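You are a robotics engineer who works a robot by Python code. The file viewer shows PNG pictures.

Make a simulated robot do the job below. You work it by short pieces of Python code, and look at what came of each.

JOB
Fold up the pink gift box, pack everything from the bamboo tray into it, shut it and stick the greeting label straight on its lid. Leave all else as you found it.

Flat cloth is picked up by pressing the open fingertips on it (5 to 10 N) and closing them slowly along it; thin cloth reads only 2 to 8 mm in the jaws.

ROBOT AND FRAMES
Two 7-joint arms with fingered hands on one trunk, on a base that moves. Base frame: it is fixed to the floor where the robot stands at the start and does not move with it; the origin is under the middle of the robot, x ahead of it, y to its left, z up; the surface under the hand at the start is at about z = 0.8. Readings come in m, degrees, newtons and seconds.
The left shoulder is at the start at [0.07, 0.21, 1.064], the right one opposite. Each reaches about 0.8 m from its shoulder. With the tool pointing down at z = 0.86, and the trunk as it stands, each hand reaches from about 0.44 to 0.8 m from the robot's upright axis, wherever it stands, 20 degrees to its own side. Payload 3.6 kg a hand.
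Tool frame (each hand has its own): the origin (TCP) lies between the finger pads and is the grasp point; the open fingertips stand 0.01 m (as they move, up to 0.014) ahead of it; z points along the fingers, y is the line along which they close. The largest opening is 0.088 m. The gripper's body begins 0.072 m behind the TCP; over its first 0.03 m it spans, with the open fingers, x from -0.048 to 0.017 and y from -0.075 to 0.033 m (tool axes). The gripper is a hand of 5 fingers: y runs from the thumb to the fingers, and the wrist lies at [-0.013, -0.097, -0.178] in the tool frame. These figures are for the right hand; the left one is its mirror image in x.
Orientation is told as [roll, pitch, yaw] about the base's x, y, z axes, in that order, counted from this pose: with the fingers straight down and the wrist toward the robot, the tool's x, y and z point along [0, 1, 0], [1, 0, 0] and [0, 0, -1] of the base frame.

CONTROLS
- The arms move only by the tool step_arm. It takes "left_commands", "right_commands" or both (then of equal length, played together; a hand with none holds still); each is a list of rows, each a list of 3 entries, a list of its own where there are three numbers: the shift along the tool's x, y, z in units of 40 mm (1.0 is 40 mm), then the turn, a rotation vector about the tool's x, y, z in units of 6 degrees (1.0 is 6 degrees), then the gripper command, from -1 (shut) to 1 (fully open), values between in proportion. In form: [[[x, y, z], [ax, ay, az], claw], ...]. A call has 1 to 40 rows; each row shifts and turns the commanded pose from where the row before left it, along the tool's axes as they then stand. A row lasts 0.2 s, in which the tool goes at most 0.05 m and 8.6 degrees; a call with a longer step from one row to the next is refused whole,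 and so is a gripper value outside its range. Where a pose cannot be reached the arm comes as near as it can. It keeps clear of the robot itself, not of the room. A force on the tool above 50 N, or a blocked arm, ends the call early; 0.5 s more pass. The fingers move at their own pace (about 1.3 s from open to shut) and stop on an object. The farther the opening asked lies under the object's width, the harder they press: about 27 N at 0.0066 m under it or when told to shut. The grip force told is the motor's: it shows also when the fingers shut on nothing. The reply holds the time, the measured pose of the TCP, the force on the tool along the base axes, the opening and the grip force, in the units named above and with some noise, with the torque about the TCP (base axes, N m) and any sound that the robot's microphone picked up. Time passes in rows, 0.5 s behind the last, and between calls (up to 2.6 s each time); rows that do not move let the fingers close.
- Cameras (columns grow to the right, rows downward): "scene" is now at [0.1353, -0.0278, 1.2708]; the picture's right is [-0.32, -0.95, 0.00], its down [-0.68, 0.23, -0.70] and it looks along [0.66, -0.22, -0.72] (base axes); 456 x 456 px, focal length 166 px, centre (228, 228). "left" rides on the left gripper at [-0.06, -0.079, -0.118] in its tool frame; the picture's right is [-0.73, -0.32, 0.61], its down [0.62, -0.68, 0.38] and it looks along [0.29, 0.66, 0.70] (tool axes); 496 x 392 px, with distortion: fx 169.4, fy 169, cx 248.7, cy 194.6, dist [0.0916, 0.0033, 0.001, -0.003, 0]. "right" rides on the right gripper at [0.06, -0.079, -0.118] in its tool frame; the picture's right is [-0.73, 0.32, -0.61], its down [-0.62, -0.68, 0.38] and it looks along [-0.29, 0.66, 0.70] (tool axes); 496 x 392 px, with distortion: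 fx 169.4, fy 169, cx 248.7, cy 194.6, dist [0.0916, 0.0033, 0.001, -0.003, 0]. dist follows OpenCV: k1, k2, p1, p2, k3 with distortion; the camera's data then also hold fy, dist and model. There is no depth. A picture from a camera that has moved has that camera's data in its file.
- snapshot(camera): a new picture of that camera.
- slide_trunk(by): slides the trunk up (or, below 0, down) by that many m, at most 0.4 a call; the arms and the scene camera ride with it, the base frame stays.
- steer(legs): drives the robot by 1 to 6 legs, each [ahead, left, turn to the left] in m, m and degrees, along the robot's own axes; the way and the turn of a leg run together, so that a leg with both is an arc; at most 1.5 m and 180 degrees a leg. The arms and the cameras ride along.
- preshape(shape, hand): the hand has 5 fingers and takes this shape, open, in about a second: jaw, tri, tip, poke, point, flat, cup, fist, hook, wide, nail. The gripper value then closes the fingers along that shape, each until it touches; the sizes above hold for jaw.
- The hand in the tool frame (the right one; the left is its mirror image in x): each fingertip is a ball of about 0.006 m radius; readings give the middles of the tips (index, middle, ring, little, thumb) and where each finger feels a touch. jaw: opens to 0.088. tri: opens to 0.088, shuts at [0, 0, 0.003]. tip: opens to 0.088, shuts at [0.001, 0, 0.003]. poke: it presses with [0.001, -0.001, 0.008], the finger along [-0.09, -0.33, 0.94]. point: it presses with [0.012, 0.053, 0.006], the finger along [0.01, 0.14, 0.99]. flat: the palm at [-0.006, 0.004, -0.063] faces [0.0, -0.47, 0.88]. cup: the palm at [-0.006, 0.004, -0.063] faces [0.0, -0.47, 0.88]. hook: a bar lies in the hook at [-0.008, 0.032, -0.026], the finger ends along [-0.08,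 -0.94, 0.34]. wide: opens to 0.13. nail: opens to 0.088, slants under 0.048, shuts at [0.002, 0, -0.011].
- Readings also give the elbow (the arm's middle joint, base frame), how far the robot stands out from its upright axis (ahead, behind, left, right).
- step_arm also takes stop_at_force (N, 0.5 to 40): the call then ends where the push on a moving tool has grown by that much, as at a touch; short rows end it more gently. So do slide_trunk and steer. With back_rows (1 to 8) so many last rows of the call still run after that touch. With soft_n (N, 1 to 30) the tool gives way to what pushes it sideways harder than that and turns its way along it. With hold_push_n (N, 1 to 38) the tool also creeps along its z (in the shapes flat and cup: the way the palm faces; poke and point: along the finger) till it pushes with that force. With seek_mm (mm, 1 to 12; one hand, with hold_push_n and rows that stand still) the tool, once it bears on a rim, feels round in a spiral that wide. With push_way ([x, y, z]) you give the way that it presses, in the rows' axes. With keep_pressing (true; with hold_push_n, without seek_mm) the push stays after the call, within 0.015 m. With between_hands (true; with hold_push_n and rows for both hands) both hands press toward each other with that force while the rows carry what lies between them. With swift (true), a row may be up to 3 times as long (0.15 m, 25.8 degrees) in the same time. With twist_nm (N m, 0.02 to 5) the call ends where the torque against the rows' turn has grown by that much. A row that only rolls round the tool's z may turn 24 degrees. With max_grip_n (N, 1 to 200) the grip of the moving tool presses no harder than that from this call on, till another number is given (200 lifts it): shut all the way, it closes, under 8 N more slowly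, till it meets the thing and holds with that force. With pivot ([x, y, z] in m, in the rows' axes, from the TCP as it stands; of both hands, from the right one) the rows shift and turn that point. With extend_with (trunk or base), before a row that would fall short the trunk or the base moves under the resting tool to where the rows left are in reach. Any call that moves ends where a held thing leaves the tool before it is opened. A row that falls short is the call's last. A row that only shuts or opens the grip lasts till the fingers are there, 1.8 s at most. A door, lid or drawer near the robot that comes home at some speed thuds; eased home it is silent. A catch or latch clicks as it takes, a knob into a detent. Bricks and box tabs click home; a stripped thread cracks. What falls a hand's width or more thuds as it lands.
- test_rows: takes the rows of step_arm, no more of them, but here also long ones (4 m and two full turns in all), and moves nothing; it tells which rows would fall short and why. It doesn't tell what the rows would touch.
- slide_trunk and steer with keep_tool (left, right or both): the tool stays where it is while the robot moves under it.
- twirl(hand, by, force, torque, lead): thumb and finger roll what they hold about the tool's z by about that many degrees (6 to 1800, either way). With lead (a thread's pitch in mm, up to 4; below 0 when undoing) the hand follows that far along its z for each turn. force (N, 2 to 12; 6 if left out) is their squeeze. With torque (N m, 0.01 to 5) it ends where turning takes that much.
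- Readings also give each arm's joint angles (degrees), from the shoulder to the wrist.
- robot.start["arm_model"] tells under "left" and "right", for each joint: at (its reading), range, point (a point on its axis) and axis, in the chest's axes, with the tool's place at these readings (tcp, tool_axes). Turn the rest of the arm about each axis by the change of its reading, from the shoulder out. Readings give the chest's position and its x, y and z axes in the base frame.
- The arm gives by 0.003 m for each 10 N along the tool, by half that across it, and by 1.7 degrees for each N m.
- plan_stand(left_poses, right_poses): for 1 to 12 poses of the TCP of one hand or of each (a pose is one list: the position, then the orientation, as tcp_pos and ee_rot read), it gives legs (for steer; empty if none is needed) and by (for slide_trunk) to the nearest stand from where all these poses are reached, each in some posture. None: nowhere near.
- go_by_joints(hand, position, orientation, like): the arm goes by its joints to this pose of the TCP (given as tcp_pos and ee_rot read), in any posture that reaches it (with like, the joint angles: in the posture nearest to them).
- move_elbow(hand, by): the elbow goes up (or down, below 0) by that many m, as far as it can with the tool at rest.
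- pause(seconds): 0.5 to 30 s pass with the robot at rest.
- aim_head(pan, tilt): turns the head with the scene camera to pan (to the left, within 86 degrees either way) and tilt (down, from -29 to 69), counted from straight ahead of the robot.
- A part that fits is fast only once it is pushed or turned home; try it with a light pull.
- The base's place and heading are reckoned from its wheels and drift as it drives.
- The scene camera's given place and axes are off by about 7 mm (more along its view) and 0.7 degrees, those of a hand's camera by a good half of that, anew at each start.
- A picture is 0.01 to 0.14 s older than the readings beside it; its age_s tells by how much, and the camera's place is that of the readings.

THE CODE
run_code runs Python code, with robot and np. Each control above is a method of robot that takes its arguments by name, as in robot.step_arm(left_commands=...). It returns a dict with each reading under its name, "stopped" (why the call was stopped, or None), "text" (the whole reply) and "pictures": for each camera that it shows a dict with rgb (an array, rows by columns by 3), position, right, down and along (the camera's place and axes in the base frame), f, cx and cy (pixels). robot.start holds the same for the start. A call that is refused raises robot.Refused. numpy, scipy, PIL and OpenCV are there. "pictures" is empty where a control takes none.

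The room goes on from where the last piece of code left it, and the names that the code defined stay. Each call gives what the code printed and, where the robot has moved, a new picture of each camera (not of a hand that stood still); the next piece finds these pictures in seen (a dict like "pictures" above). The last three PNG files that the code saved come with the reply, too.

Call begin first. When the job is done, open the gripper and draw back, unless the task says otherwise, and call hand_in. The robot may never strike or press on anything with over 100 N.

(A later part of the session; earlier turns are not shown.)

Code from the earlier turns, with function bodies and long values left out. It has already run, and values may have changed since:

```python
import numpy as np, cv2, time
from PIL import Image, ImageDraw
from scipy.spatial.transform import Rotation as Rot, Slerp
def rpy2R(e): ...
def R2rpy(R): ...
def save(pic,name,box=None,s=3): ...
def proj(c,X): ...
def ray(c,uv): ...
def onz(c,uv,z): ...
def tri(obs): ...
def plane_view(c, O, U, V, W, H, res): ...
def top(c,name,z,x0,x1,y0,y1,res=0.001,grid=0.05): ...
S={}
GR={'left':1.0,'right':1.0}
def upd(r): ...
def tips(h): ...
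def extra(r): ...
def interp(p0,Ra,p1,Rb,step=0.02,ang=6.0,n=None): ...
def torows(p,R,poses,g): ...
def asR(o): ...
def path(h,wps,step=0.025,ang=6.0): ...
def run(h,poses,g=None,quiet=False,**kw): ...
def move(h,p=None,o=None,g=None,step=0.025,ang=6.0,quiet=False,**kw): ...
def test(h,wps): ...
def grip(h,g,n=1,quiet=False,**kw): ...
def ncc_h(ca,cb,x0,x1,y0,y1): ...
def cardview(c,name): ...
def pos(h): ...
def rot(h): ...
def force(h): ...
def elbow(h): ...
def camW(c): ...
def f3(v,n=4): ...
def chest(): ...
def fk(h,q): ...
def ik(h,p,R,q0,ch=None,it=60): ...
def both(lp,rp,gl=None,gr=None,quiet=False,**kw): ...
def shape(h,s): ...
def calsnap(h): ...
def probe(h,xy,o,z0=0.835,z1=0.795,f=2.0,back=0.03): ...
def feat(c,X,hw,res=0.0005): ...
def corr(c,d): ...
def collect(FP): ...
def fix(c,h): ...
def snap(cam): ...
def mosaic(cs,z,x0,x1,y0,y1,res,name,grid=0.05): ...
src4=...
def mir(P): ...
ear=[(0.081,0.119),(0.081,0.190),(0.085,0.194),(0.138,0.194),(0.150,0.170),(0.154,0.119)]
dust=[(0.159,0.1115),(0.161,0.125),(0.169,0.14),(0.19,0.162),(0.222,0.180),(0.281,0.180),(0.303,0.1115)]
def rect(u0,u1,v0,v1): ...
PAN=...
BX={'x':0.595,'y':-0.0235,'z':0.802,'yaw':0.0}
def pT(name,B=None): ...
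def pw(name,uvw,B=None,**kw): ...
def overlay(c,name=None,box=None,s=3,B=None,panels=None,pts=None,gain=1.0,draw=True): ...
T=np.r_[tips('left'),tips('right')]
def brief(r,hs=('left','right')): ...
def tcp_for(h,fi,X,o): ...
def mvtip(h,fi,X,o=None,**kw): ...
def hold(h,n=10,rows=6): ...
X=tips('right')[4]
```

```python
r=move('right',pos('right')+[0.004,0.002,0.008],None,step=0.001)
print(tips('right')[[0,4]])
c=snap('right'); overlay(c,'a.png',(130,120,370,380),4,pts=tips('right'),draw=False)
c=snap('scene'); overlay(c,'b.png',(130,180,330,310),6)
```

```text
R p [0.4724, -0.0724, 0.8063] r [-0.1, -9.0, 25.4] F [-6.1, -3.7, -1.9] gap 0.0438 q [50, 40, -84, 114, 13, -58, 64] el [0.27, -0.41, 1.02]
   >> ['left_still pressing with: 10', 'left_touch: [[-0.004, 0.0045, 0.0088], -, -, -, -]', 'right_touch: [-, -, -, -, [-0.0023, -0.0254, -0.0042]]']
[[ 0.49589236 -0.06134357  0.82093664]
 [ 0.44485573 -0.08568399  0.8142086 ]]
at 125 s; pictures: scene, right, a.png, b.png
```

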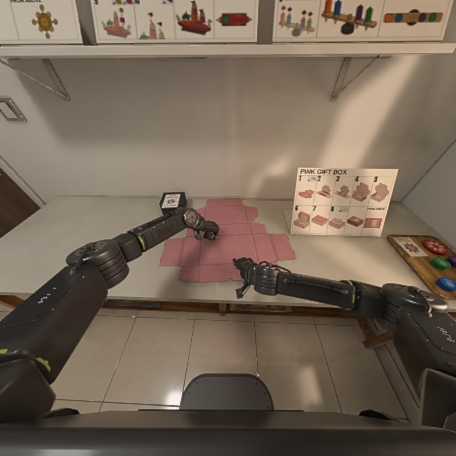

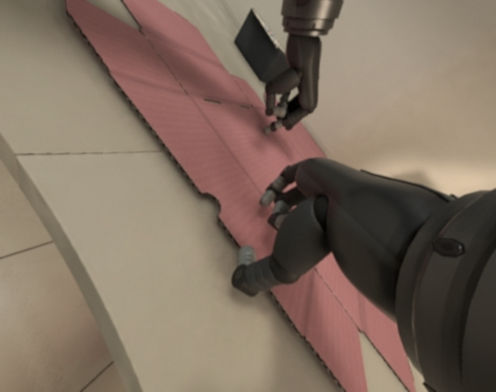

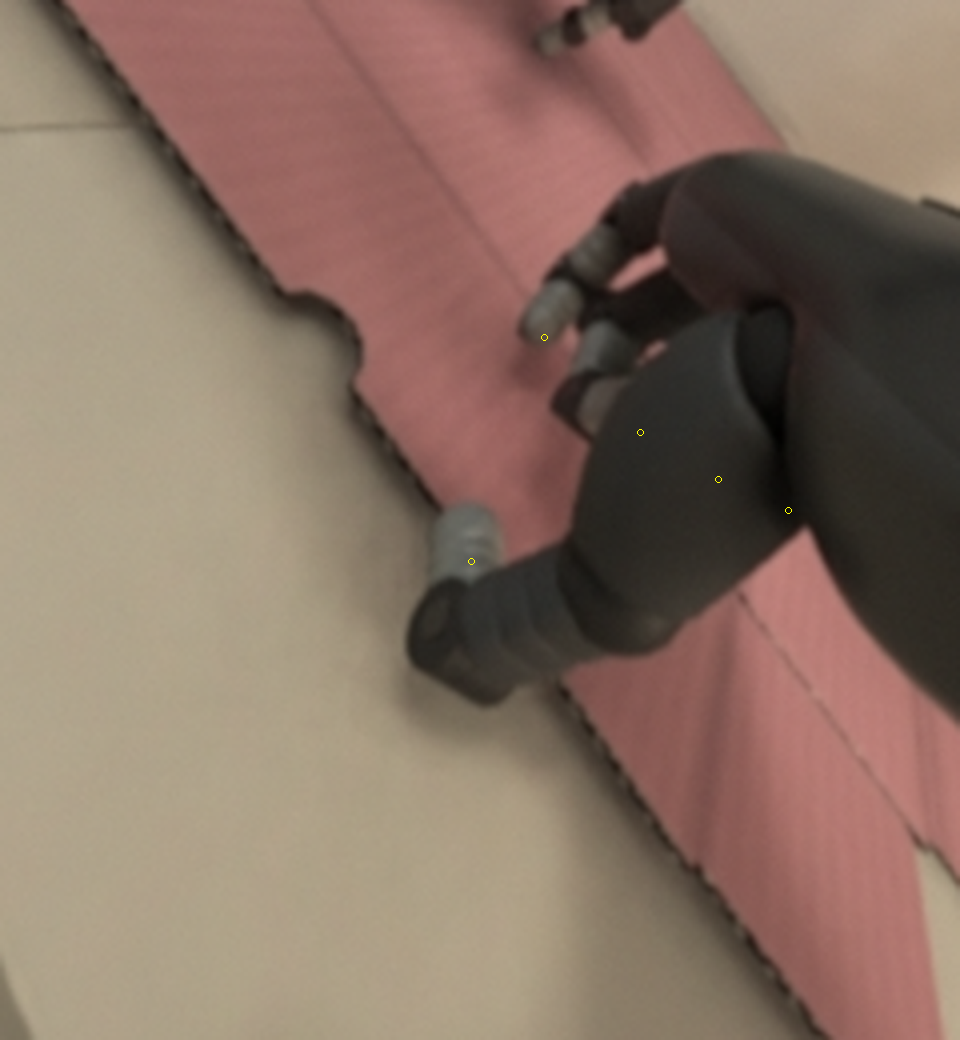

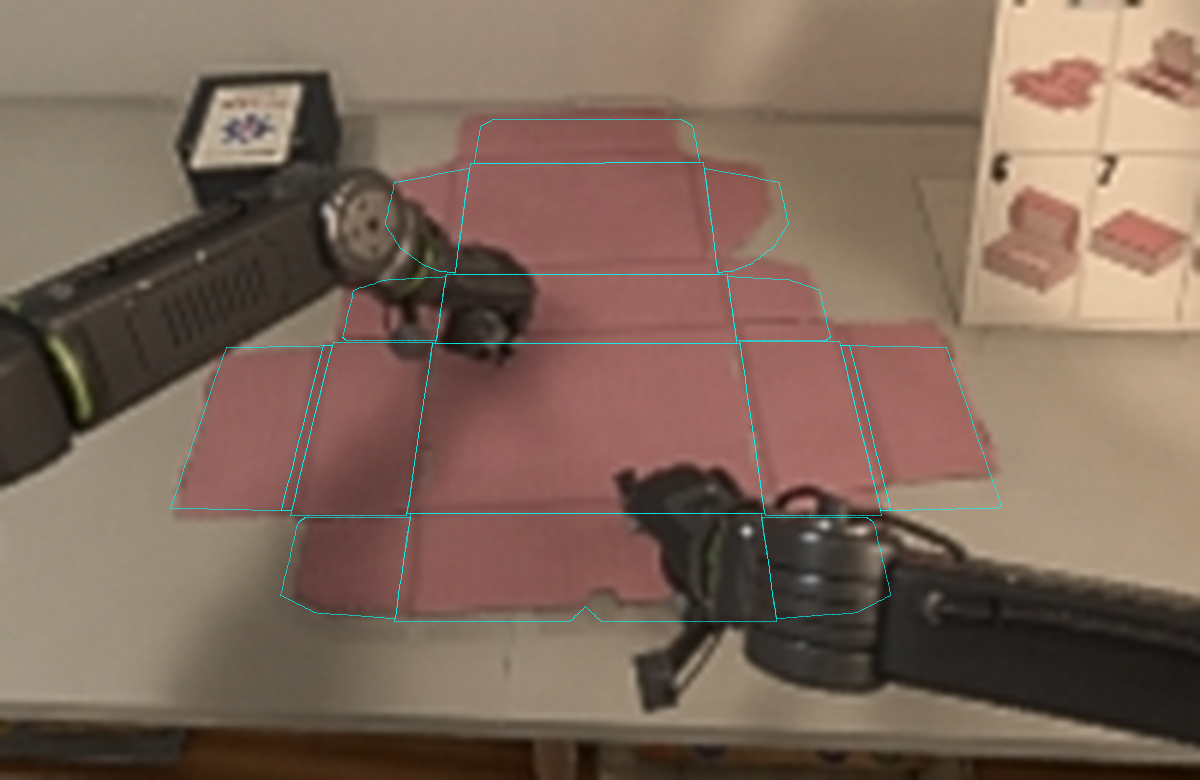

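```python
src5 = r'''
from scipy.optimize import minimize
def pinkmask(c):
    im=cv2.GaussianBlur(c['rgb'].astype(np.float32),(0,0),0.6); s=im.sum(2)+1
    a=(im[...,0]-2*im[...,1]+im[...,2])/s
    pk=np.clip((a-0.03)/0.09,0,1); valid=(im.max(2)>70)|((a>0.11)&(im.max(2)>50))
    valid=cv2.erode(cv2.morphologyEx(valid.astype(np.uint8),cv2.MORPH_CLOSE,np.ones((3,3))),np.ones((3,3))).astype(bool)
    return pk,valid
def clipcone(c,P):
    for n in (c['along']*1.9+c['right'],c['along']*1.9-c['right'],c['along']*1.6+c['down'],c['along']*1.6-c['down']):
        d=(P-c['position'])@n; out=[]
        if (d>0).all(): continue
        for i in range(len(P)):
            j=(i+1)%len(P)
            if d[i]>0: out.append(P[i])
            if (d[i]>0)!=(d[j]>0): out.append(P[i]+(P[j]-P[i])*d[i]/(d[i]-d[j]))
        if len(out)<3: return None
        P=np.array(out)
    return P
def silh(c,B):
    H,W=c['rgb'].shape[:2]; m=np.zeros((H*2,W*2),np.uint8); t=np.linspace(0,1,6,endpoint=False)[None,:,None]
    for k in PAN:
        P=clipcone(c,pw(k,PAN[k][3],B))
        if P is None: continue
        X=(P[:,None]*(1-t)+np.roll(P,-1,0)[:,None]*t).reshape(-1,3)
        cv2.fillPoly(m,[np.round((proj(c,X)*2-0.5)*16).astype(np.int32)],255,cv2.LINE_8,4)
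    return cv2.resize(m,(W,H),interpolation=cv2.INTER_AREA).astype(np.float32)/255
def fit(cs,keys,B=None,apply=True,tie=None):
    B=dict(B or BX); ms=[pinkmask(c) for c in cs]
    sc=np.array([0.002 if k in 'xyz' else (0.5 if k in('yaw','roll','pitch') else 3.0) for k in keys]); x0=np.array([B.get(k,0) for k in keys])
    def mk(v):
        b=dict(B); b.update(zip(keys,x0+v*sc)); return b
    def cost(v):
        b=mk(v); return sum((3 if c['name']=='scene' else 1)*(np.abs(silh(c,b)-pk)[va]).sum() for c,(pk,va) in zip(cs,ms))+0.3*np.abs(v).sum()
    v=np.zeros(len(keys)); f=cost(v); f0=f
    for st in (4,2,1,0.5,0.25):
        for rep in range(12):
            imp=False
            for i in range(len(keys)):
                for sg in (1,-1):
                    while True:
                        w=v.copy(); w[i]+=sg*st; g=cost(w)
                        if g<f-1e-3: v,f,imp=w,g,True
                        else: break
            if not imp: break
    b=mk(v); print('fit',{k:round(float(b[k]),4 if k in 'xyz' else 1) for k in keys},int(f0),'->',int(f))
    if apply: BX.update(b)
    return b
def snaps(): return [snap(k) for k in ('scene','left','right')]
def show(cs,draw=True,sbox=(130,150,330,320)):
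    T=np.r_[tips('left')[[0,4]],tips('right')[[0,4]]]
    for c in cs:
        n=c['name']
        if n=='scene': overlay(c,'s.png',sbox,5.5,pts=T,draw=draw)
        else: overlay(c,n[0]+'.png',None,2.2,pts=T,gain=1.25 if n=='left' else 1,draw=draw)
'''
open('lib5.py','w').write(src5); exec(src5)
t0=time.time(); cs=snaps(); BX['yaw']=3; BX['F']=5; fit(cs,['x','y','yaw','F']); print(time.time()-t0); show(cs)
```

```text
fit {'x': 0.606, 'y': -0.026, 'yaw': 3.4, 'F': 3.5} 17377 -> 11685
5.0978169441223145
at 125 s; pictures: s.png, l.png, r.png
```

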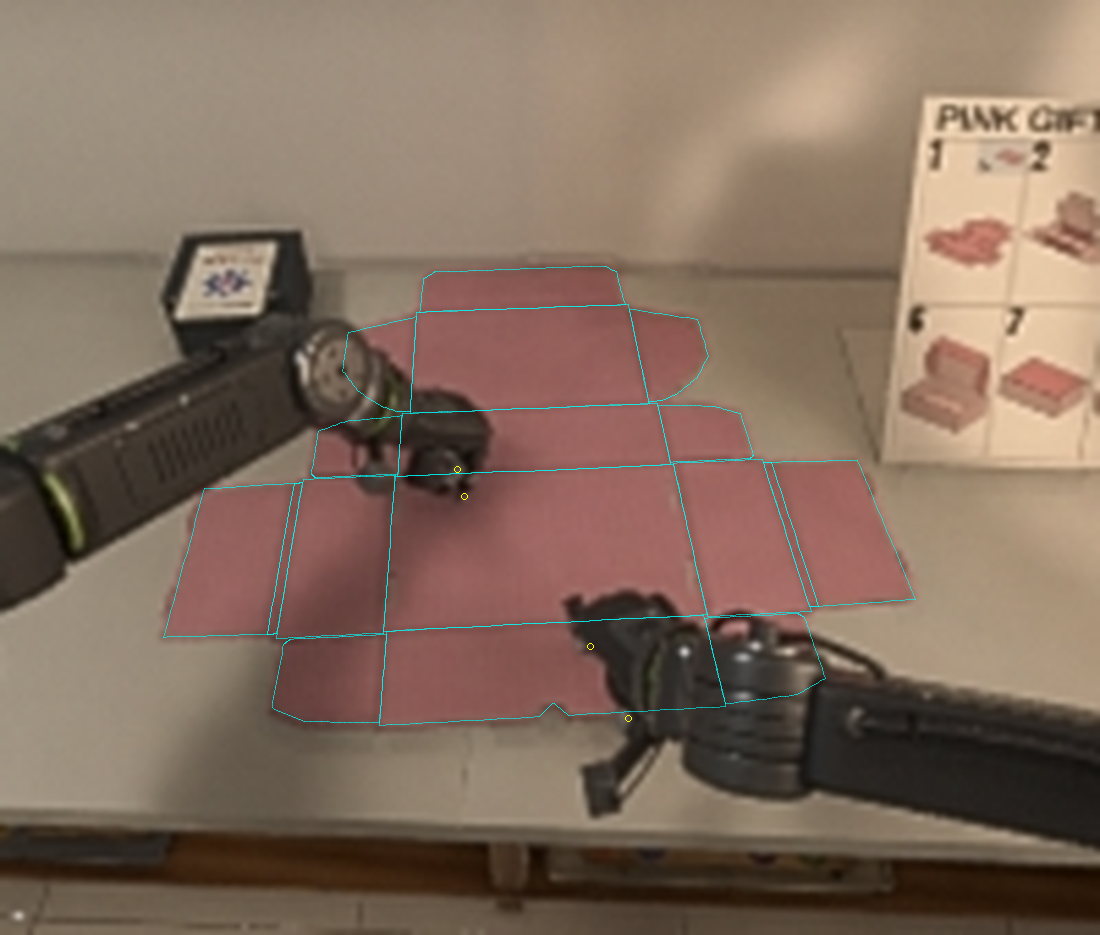

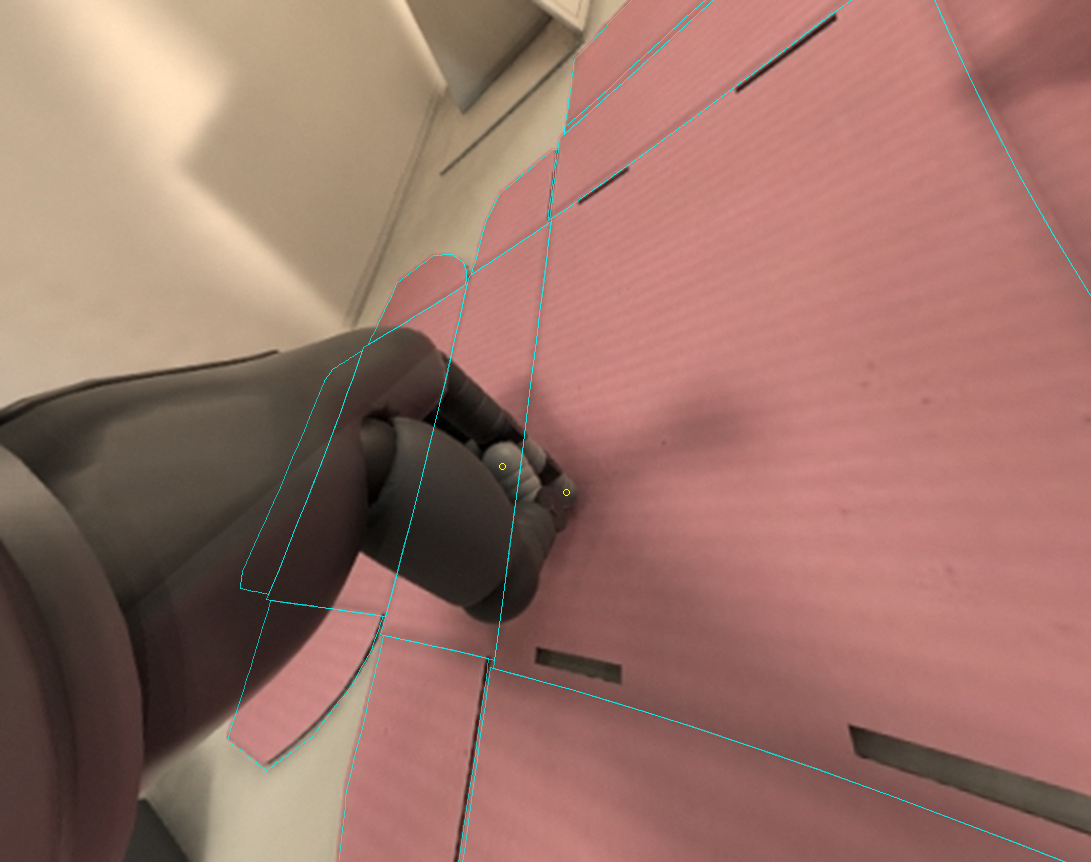

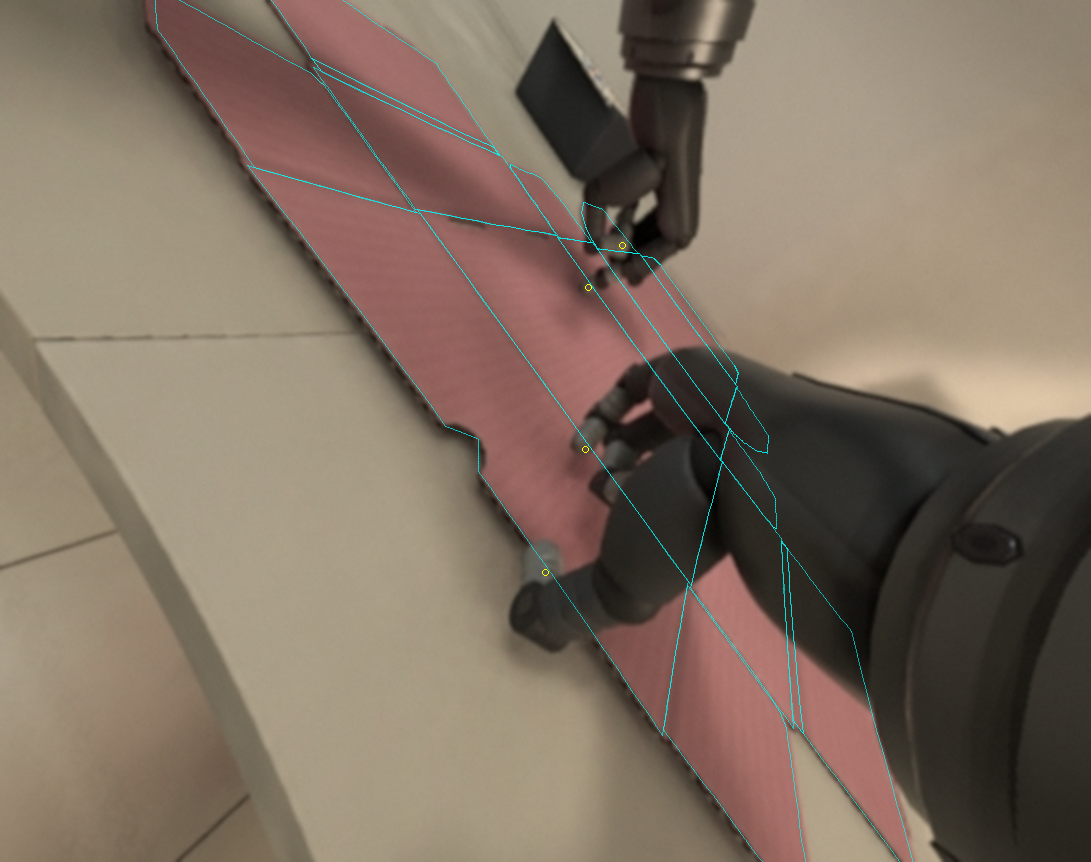

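```python
def hinge(name,B=None):
    B=B or BX; par,hp,d,_=PAN[name]; R,t=pT(par,B)
    return R@np.array([hp[0],hp[1],0])+t, R@np.cross([d[0],d[1],0],[0,0,1]), R@np.array([d[0],d[1],0.]), R[:,2]
def polar(name,X,B=None):
    p,ax,d,n=hinge(name,B); v=np.asarray(X)-p
    return np.hypot(v@d,v@n), np.degrees(np.arctan2(v@n,v@d)), v@ax
def unpolar(name,r,a,s,B=None):
    p,ax,d,n=hinge(name,B); a=np.radians(a); return p+r*(np.cos(a)*d+np.sin(a)*n)+s*ax
def arc(h,name,tool_pt,a1,r1=None,s1=None,o1=None,da=3.0,B=None):
    p,R=pos(h),rot(h); tool_pt=np.asarray(tool_pt,float); r0,a0,s0=polar(name,p+R@tool_pt,B)
    if a0<-90: a0+=360
    r1=r0 if r1 is None else r1; s1=s0 if s1 is None else s1; R1=R if o1 is None else asR(o1)
    rv=Rot.from_matrix(R.T@R1).as_rotvec()
    n=max(1,int(np.ceil(max(abs(a1-a0)/da,abs(r1-r0)/0.004,abs(s1-s0)/0.01,np.degrees(np.linalg.norm(rv))/4)))); out=[]
    for i in range(1,n+1):
        f=i/n; Q=R@Rot.from_rotvec(rv*f).as_matrix(); out.append((unpolar(name,r0+(r1-r0)*f,a0+(a1-a0)*f,s0+(s1-s0)*f,B)-Q@tool_pt,Q))
    return out
nailT=[-0.0023,-0.0254,-0.0042]
print(polar('F',pos('right')+rot('right')@nailT))
r=run('right',arc('right','F',nailT,35,da=2))
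cs=snaps(); BX['F']=35; fit(cs,['x','y','yaw','F','eFL','eFR']); show(cs)
```

```text
(np.float64(0.0811952262433944), np.float64(3.1621004592415662), np.float64(-0.05022812524700826))
R p [0.4905, -0.0679, 0.8499] r [-0.2, -9.0, 25.4] F [0.1, -0.1, -0.4] gap 0.0429 q [54, 40, -82, 116, 20, -61, 60] el [0.28, -0.41, 1.04]
   >> ['left_still pressing with: 10', 'left_touch: [[-0.0046, 0.0031, 0.0095], -, -, -, -]']
fit {'x': 0.584, 'y': -0.0285, 'yaw': 3.0, 'F': 24.5, 'eFL': -6.0, 'eFR': 39.0} 32747 -> 19012
at 129 s; pictures: scene, right, s.png, l.png, r.png
```

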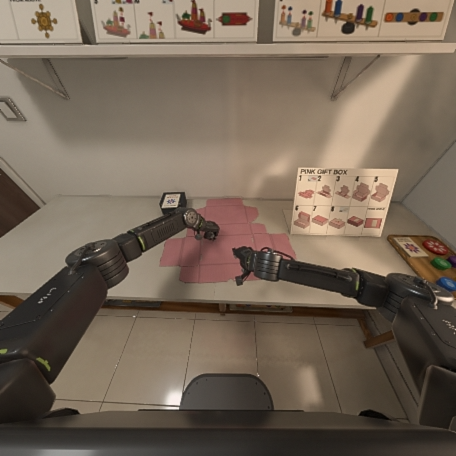

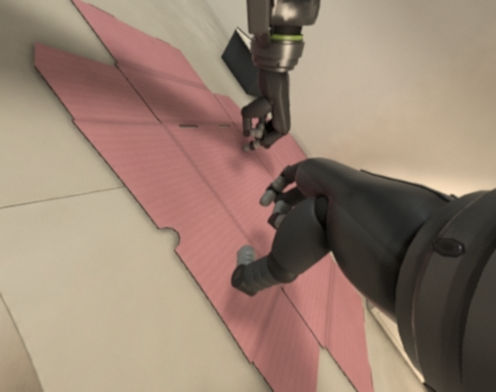

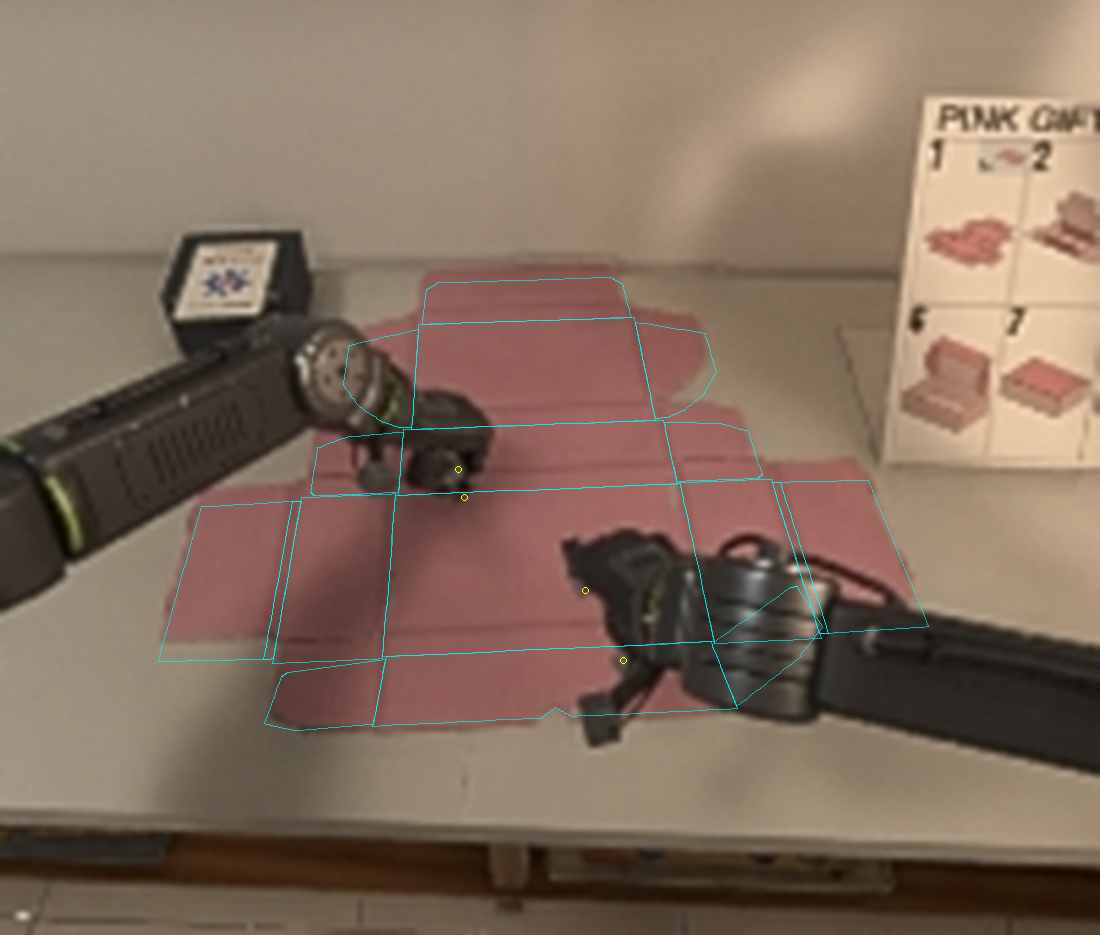

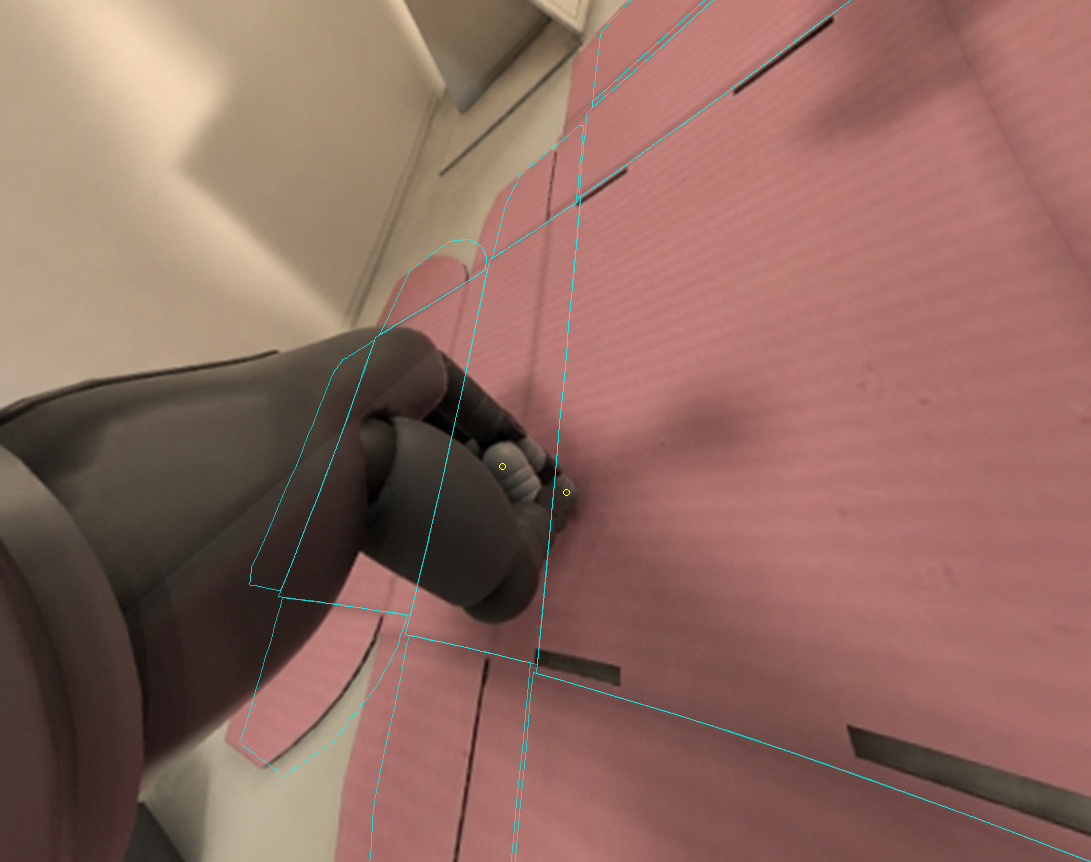

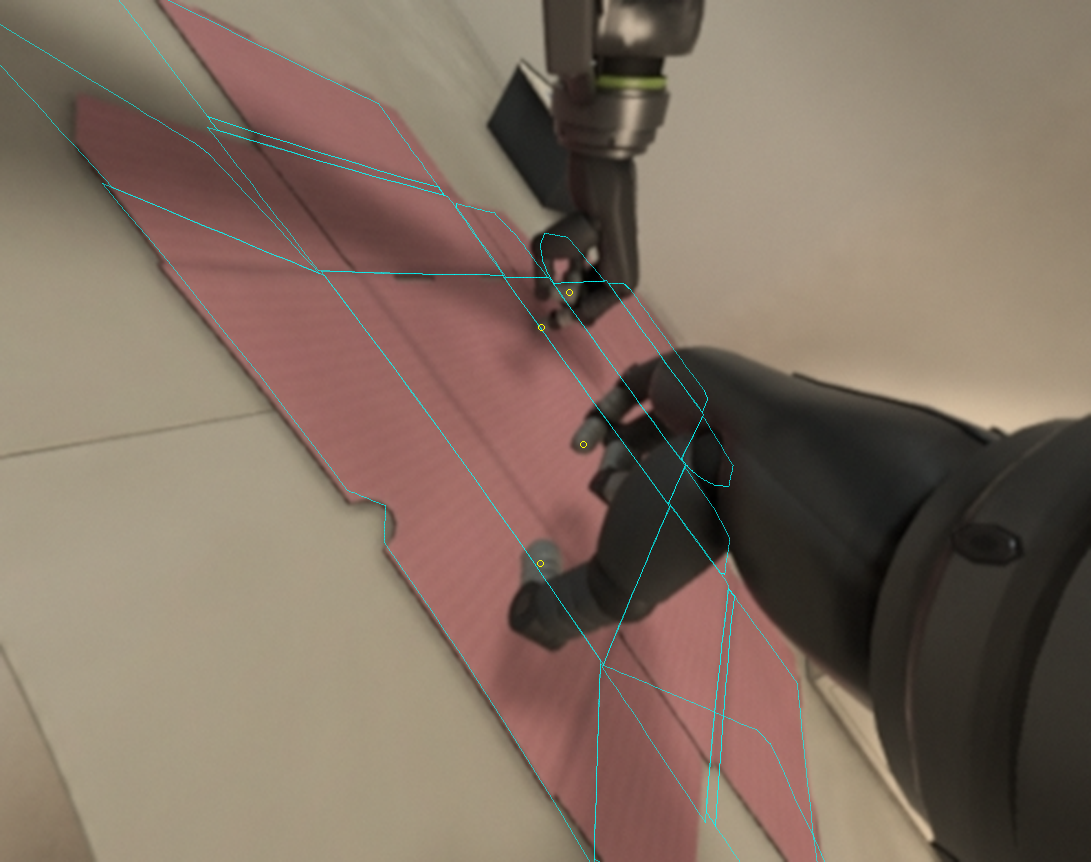

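```python
BX.update(x=0.606,y=-0.026,yaw=3.4,F=0,eFL=0,eFR=0)
r=both(path('left',[(pos('left')+[0,0,0.03],None),([0.58,0.12,0.92],[0,-5,-40])]),path('right',[(pos('right')+[0,0,0.03],None),([0.50,-0.2,0.93],[0,-5,30])]))
cs=snaps(); fit(cs,['x','y','yaw','F'])
top(cs[0],'a.png',0.80,0.25,1.05,-0.7,0.7,0.001)
ims=[]
for pan in (85,-85):
    upd(robot.aim_head(pan=pan,tilt=45)); ims.append(snap('scene')['rgb'])
upd(robot.aim_head(pan=0,tilt=48))
save(np.hstack(ims),'b.png',None,1.5)
top(cs[2],'c.png',0.80,0.30,0.6,-0.3,0.2,0.0005)
```

```text
L p [0.5795, 0.1222, 0.9146] r [0.3, -4.8, -40.0] F [-0.4, -0.1, 0.1] gap 0.0 q [73, 49, -84, 98, 69, -44, 13] el [0.29, 0.4, 1.12]
R p [0.4999, -0.2018, 0.9298] r [-0.1, -5.0, 30.0] F [1.4, 0.1, -0.7] gap 0.0429 q [66, 64, -77, 121, 54, -51, 35] el [0.22, -0.49, 1.12]
fit {'x': 0.6045, 'y': -0.028, 'yaw': 3.5, 'F': 0.0} 11191 -> 10102
at 139 s; pictures: scene, right, left, a.png, b.png, c.png
```

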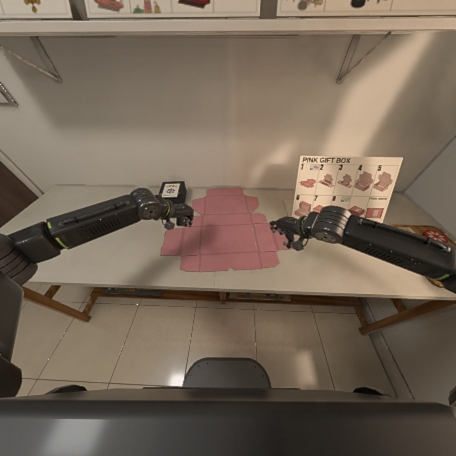

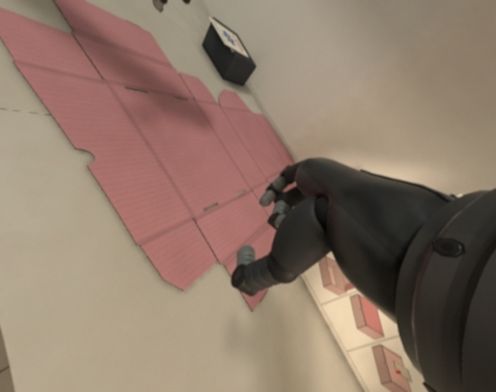

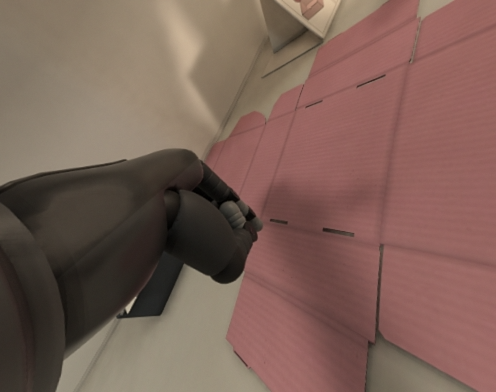

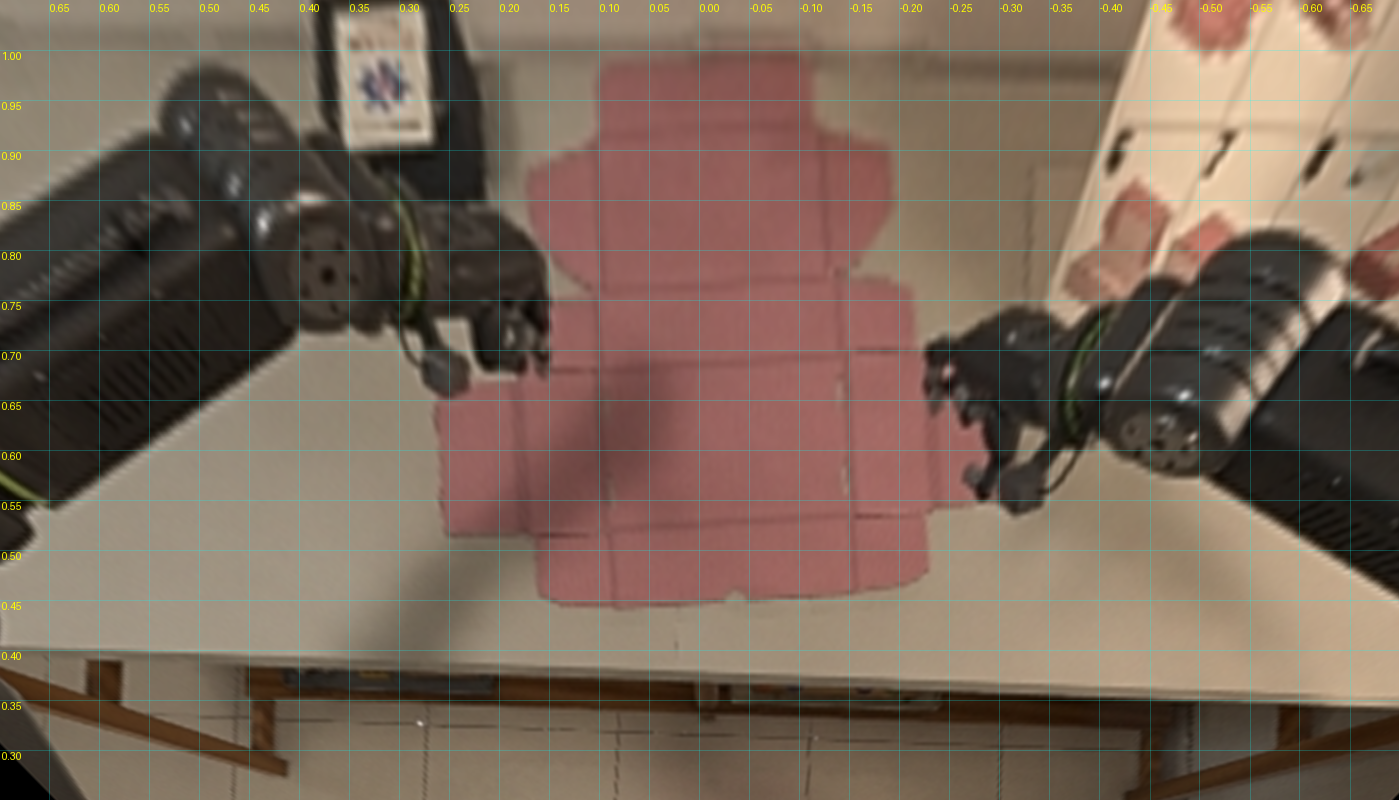

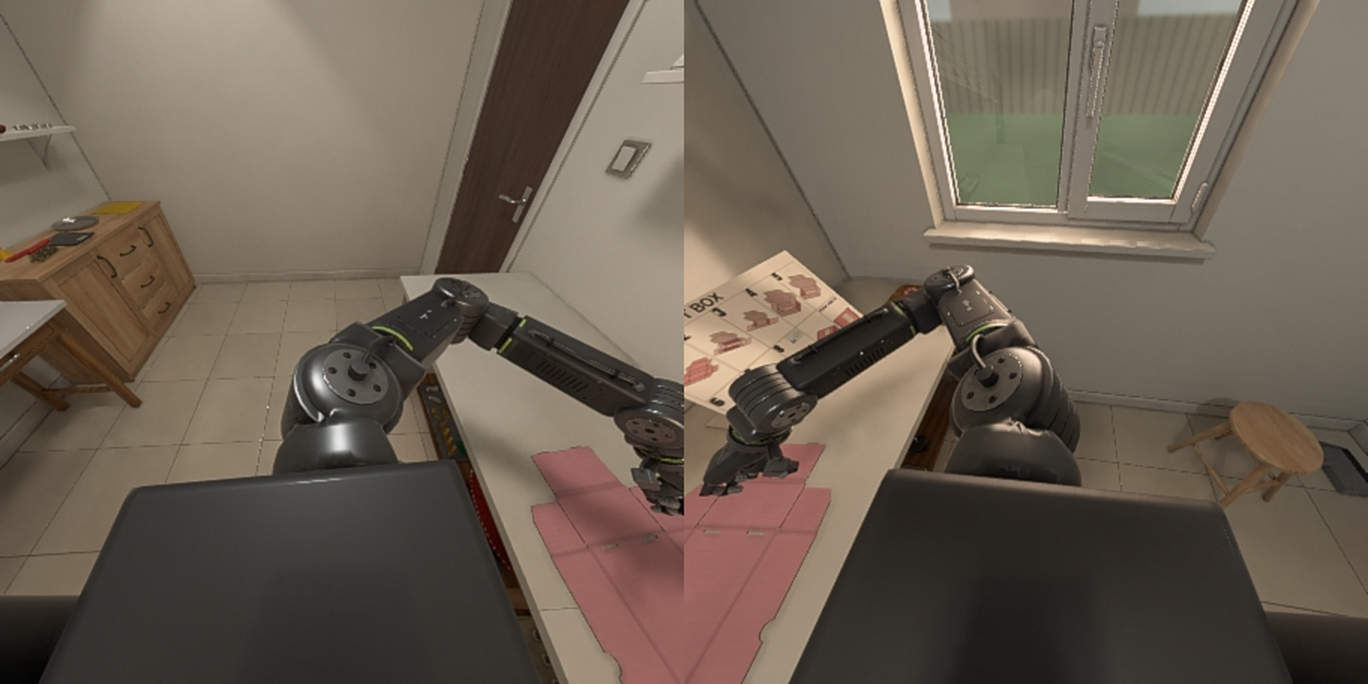

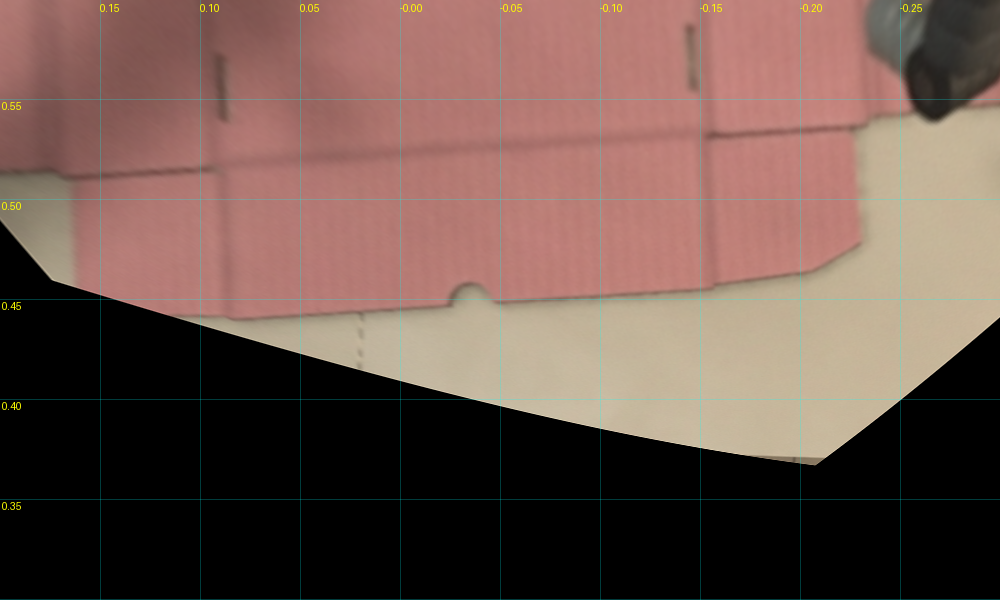

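```python
r=upd(robot.steer(legs=[[-0.07,0,0]])); print(S['robot x, y, heading'])
shape('left','jaw'); grip('left',0.3,2,quiet=True)
cs=snaps(); fit(cs,['x','y','yaw'])
p=pw('base',[-0.005,0.02]); o=[0,0,-35]
print(test('left',[([p[0],p[1],0.83],o),([p[0]-0.165,p[1],0.81],[0,0,-40])])['text'][:200])
r=move('right',[0.46,-0.26,0.93],[0,-5,30])
r=move('left',[p[0],p[1],0.835],o)
r=hold('left',6)
r=move('left',pos('left')+[-0.06,0.002,0],[0,0,-39],step=0.008,hold_push_n=6,keep_pressing=True)
cs=snaps(); BX['x']-=0.06; BX['yaw']=0; fit(cs,['x','y','yaw']); show(cs)
```

```text
[-0.0669, -0.0021, -15.1]
fit {'x': 0.605, 'y': -0.027, 'yaw': 3.4} 7626 -> 7441
every row is in reach
left fingertips at the last pose, as now bent (base frame): [[0.435, -0.15, 0.806], [0.446, -0.142, 0.807], [0.458, -0.134, 0.81], [0.47, -0.129, 0.821], [0.399, -0.09, 0.807]]
R p [0.4619, -0.2627, 0.9312] r [0.0, -5.0, 30.0] F [-0.7, -0.2, -0.3] gap 0.0429 q [67, 68, -76, 112, 67, -45, 18] el [0.14, -0.51, 1.13]
L p [0.6003, -0.0081, 0.8353] r [-0.3, 0.2, -35.2] F [0.3, -0.0, -0.6] gap 0.06 q [70, 12, -84, 52, 68, -43, 8] el [0.29, 0.22, 1.08]
L p [0.6001, -0.008, 0.8124] r [-0.3, -0.1, -35.1] F [-0.9, -0.0, 5.5] gap 0.05 q [68, 10, -83, 48, 69, -40, 5] el [0.29, 0.21, 1.07]
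   >> ['left_mean force: [0.29, -0.18, 5.29]', 'left_still pressing with: 6', 'left_touch: [[-0.0083, 0.034, 0.0105], [0.0075, 0.0323, 0.0101], -, -, [-0.0023, -0.0354, 0.0098]]', 'right_mean force: [-0.03, 0.16, -0.07]']
L p [0.5417, -0.005, 0.8126] r [0.3, -0.2, -39.1] F [2.1, 0.2, 5.8] gap 0.0528 q [65, 21, -85, 72, 57, -43, 19] el [0.27, 0.27, 1.06]
   >> ['left_still pressing with: 6', 'left_touch: [[-0.0076, 0.0376, 0.0099], [0.0055, 0.0341, 0.0107], -, -, [-0.0009, -0.0349, 0.009]]']
fit {'x': 0.604, 'y': -0.0265, 'yaw': 3.5} 60652 -> 7081
at 153 s; pictures: scene, right, left, s.png, l.png, r.png
```

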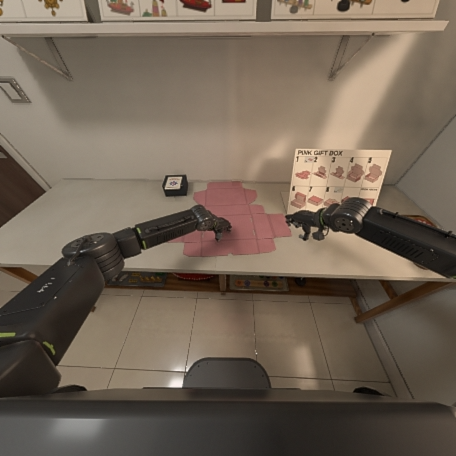

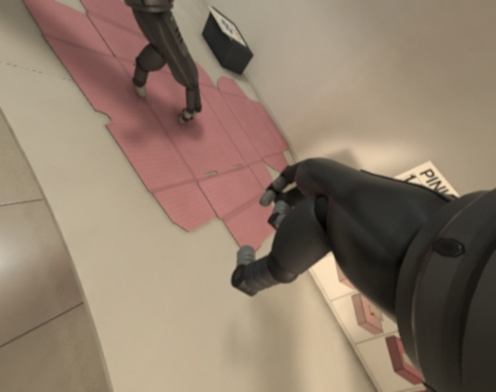

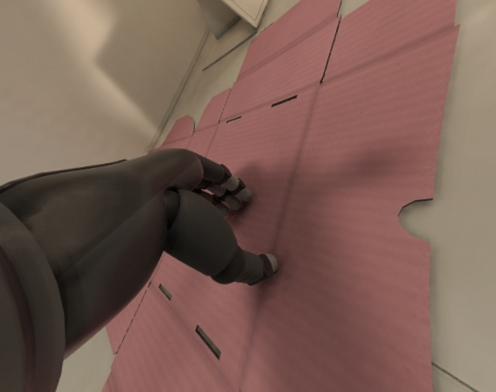

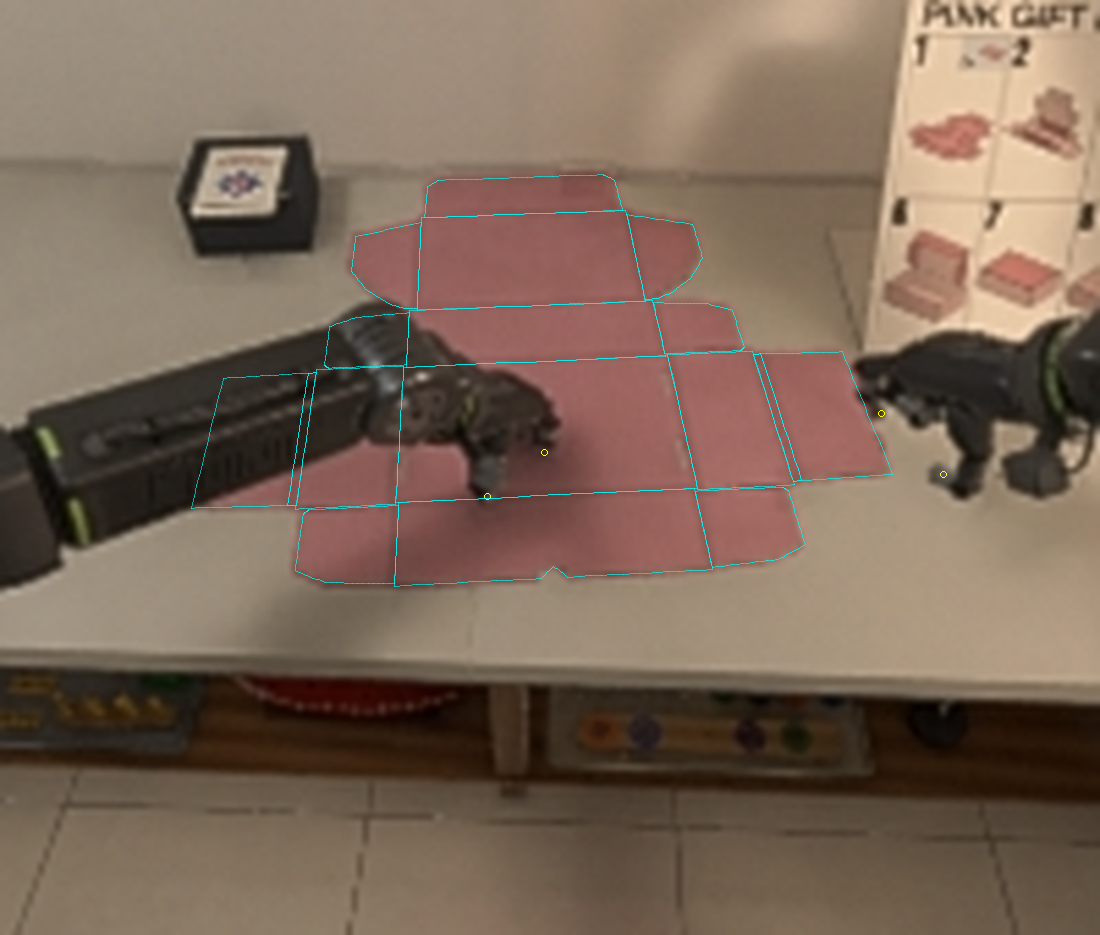

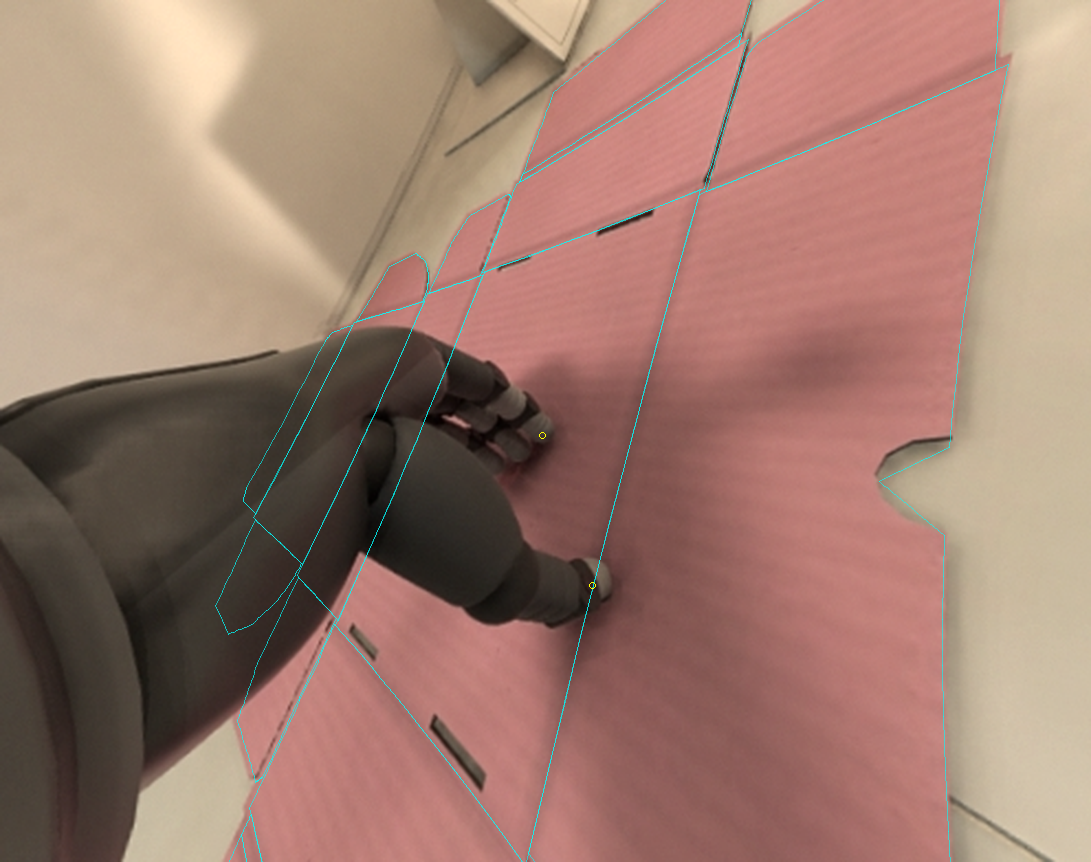

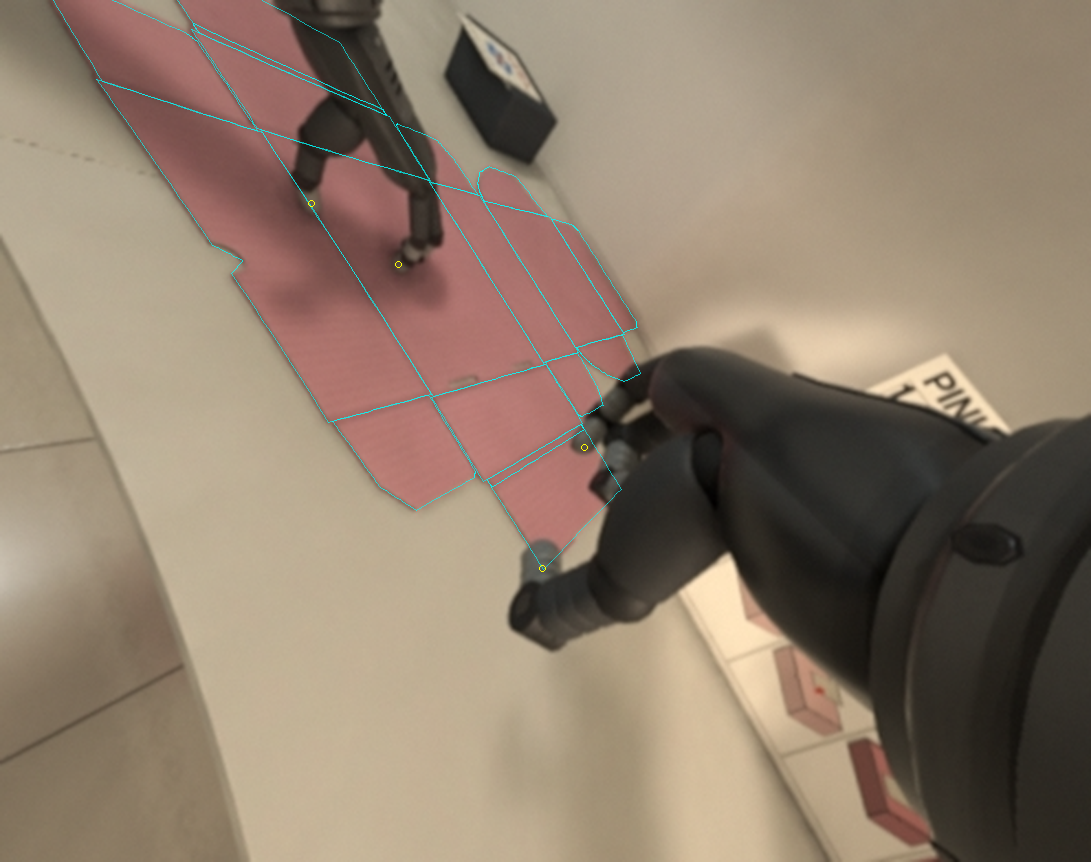

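```python
r=move('left',pos('left')+[0,0,0.05],None,quiet=True)
shape('left','nail'); grip('left',0.0,2,quiet=True)
oL=[0,5,-15]; oR=[0,5,15]
pl=pw('base',[0.092,0.245]); pr=pw('base',[0.092,-0.245]); print(pl,pr)
wl=[(tcp_for('left',0,[pl[0],pl[1],0.86],oL),oL),(tcp_for('left',0,[pl[0],pl[1],0.825],oL),oL)]
wr=[(tcp_for('right',0,[pr[0],pr[1],0.86],oR),oR),(tcp_for('right',0,[pr[0],pr[1],0.825],oR),oR)]
print(test('left',wl)['text'][:300]); print(test('right',wr)['text'][:300])
```

```text
[0.68087151 0.22365949 0.802     ] [ 0.71078529 -0.26542656  0.802     ]
left hand would fall short: row 4 (row 4: the arm is stretched; short by 0.02 m and 0.0 degrees; the last pose is in reach with the trunk moved by -0.05 m; with extend_with the robot looks for a place from which the rows are in reach)
left fingertips at the last pose, as now bent (base frame): [[0.7
right hand would fall short: row 3, 4 (row 3: the arm is stretched; short by 0.023 m and 2.0 degrees; no clear posture reaches the last pose from here; it does with the base 0.1 m ahead and 0.0 to the left; with extend_with the robot looks for a place from which the rows are in reach)
right fingerti
at 157 s; pictures: scene, left
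```

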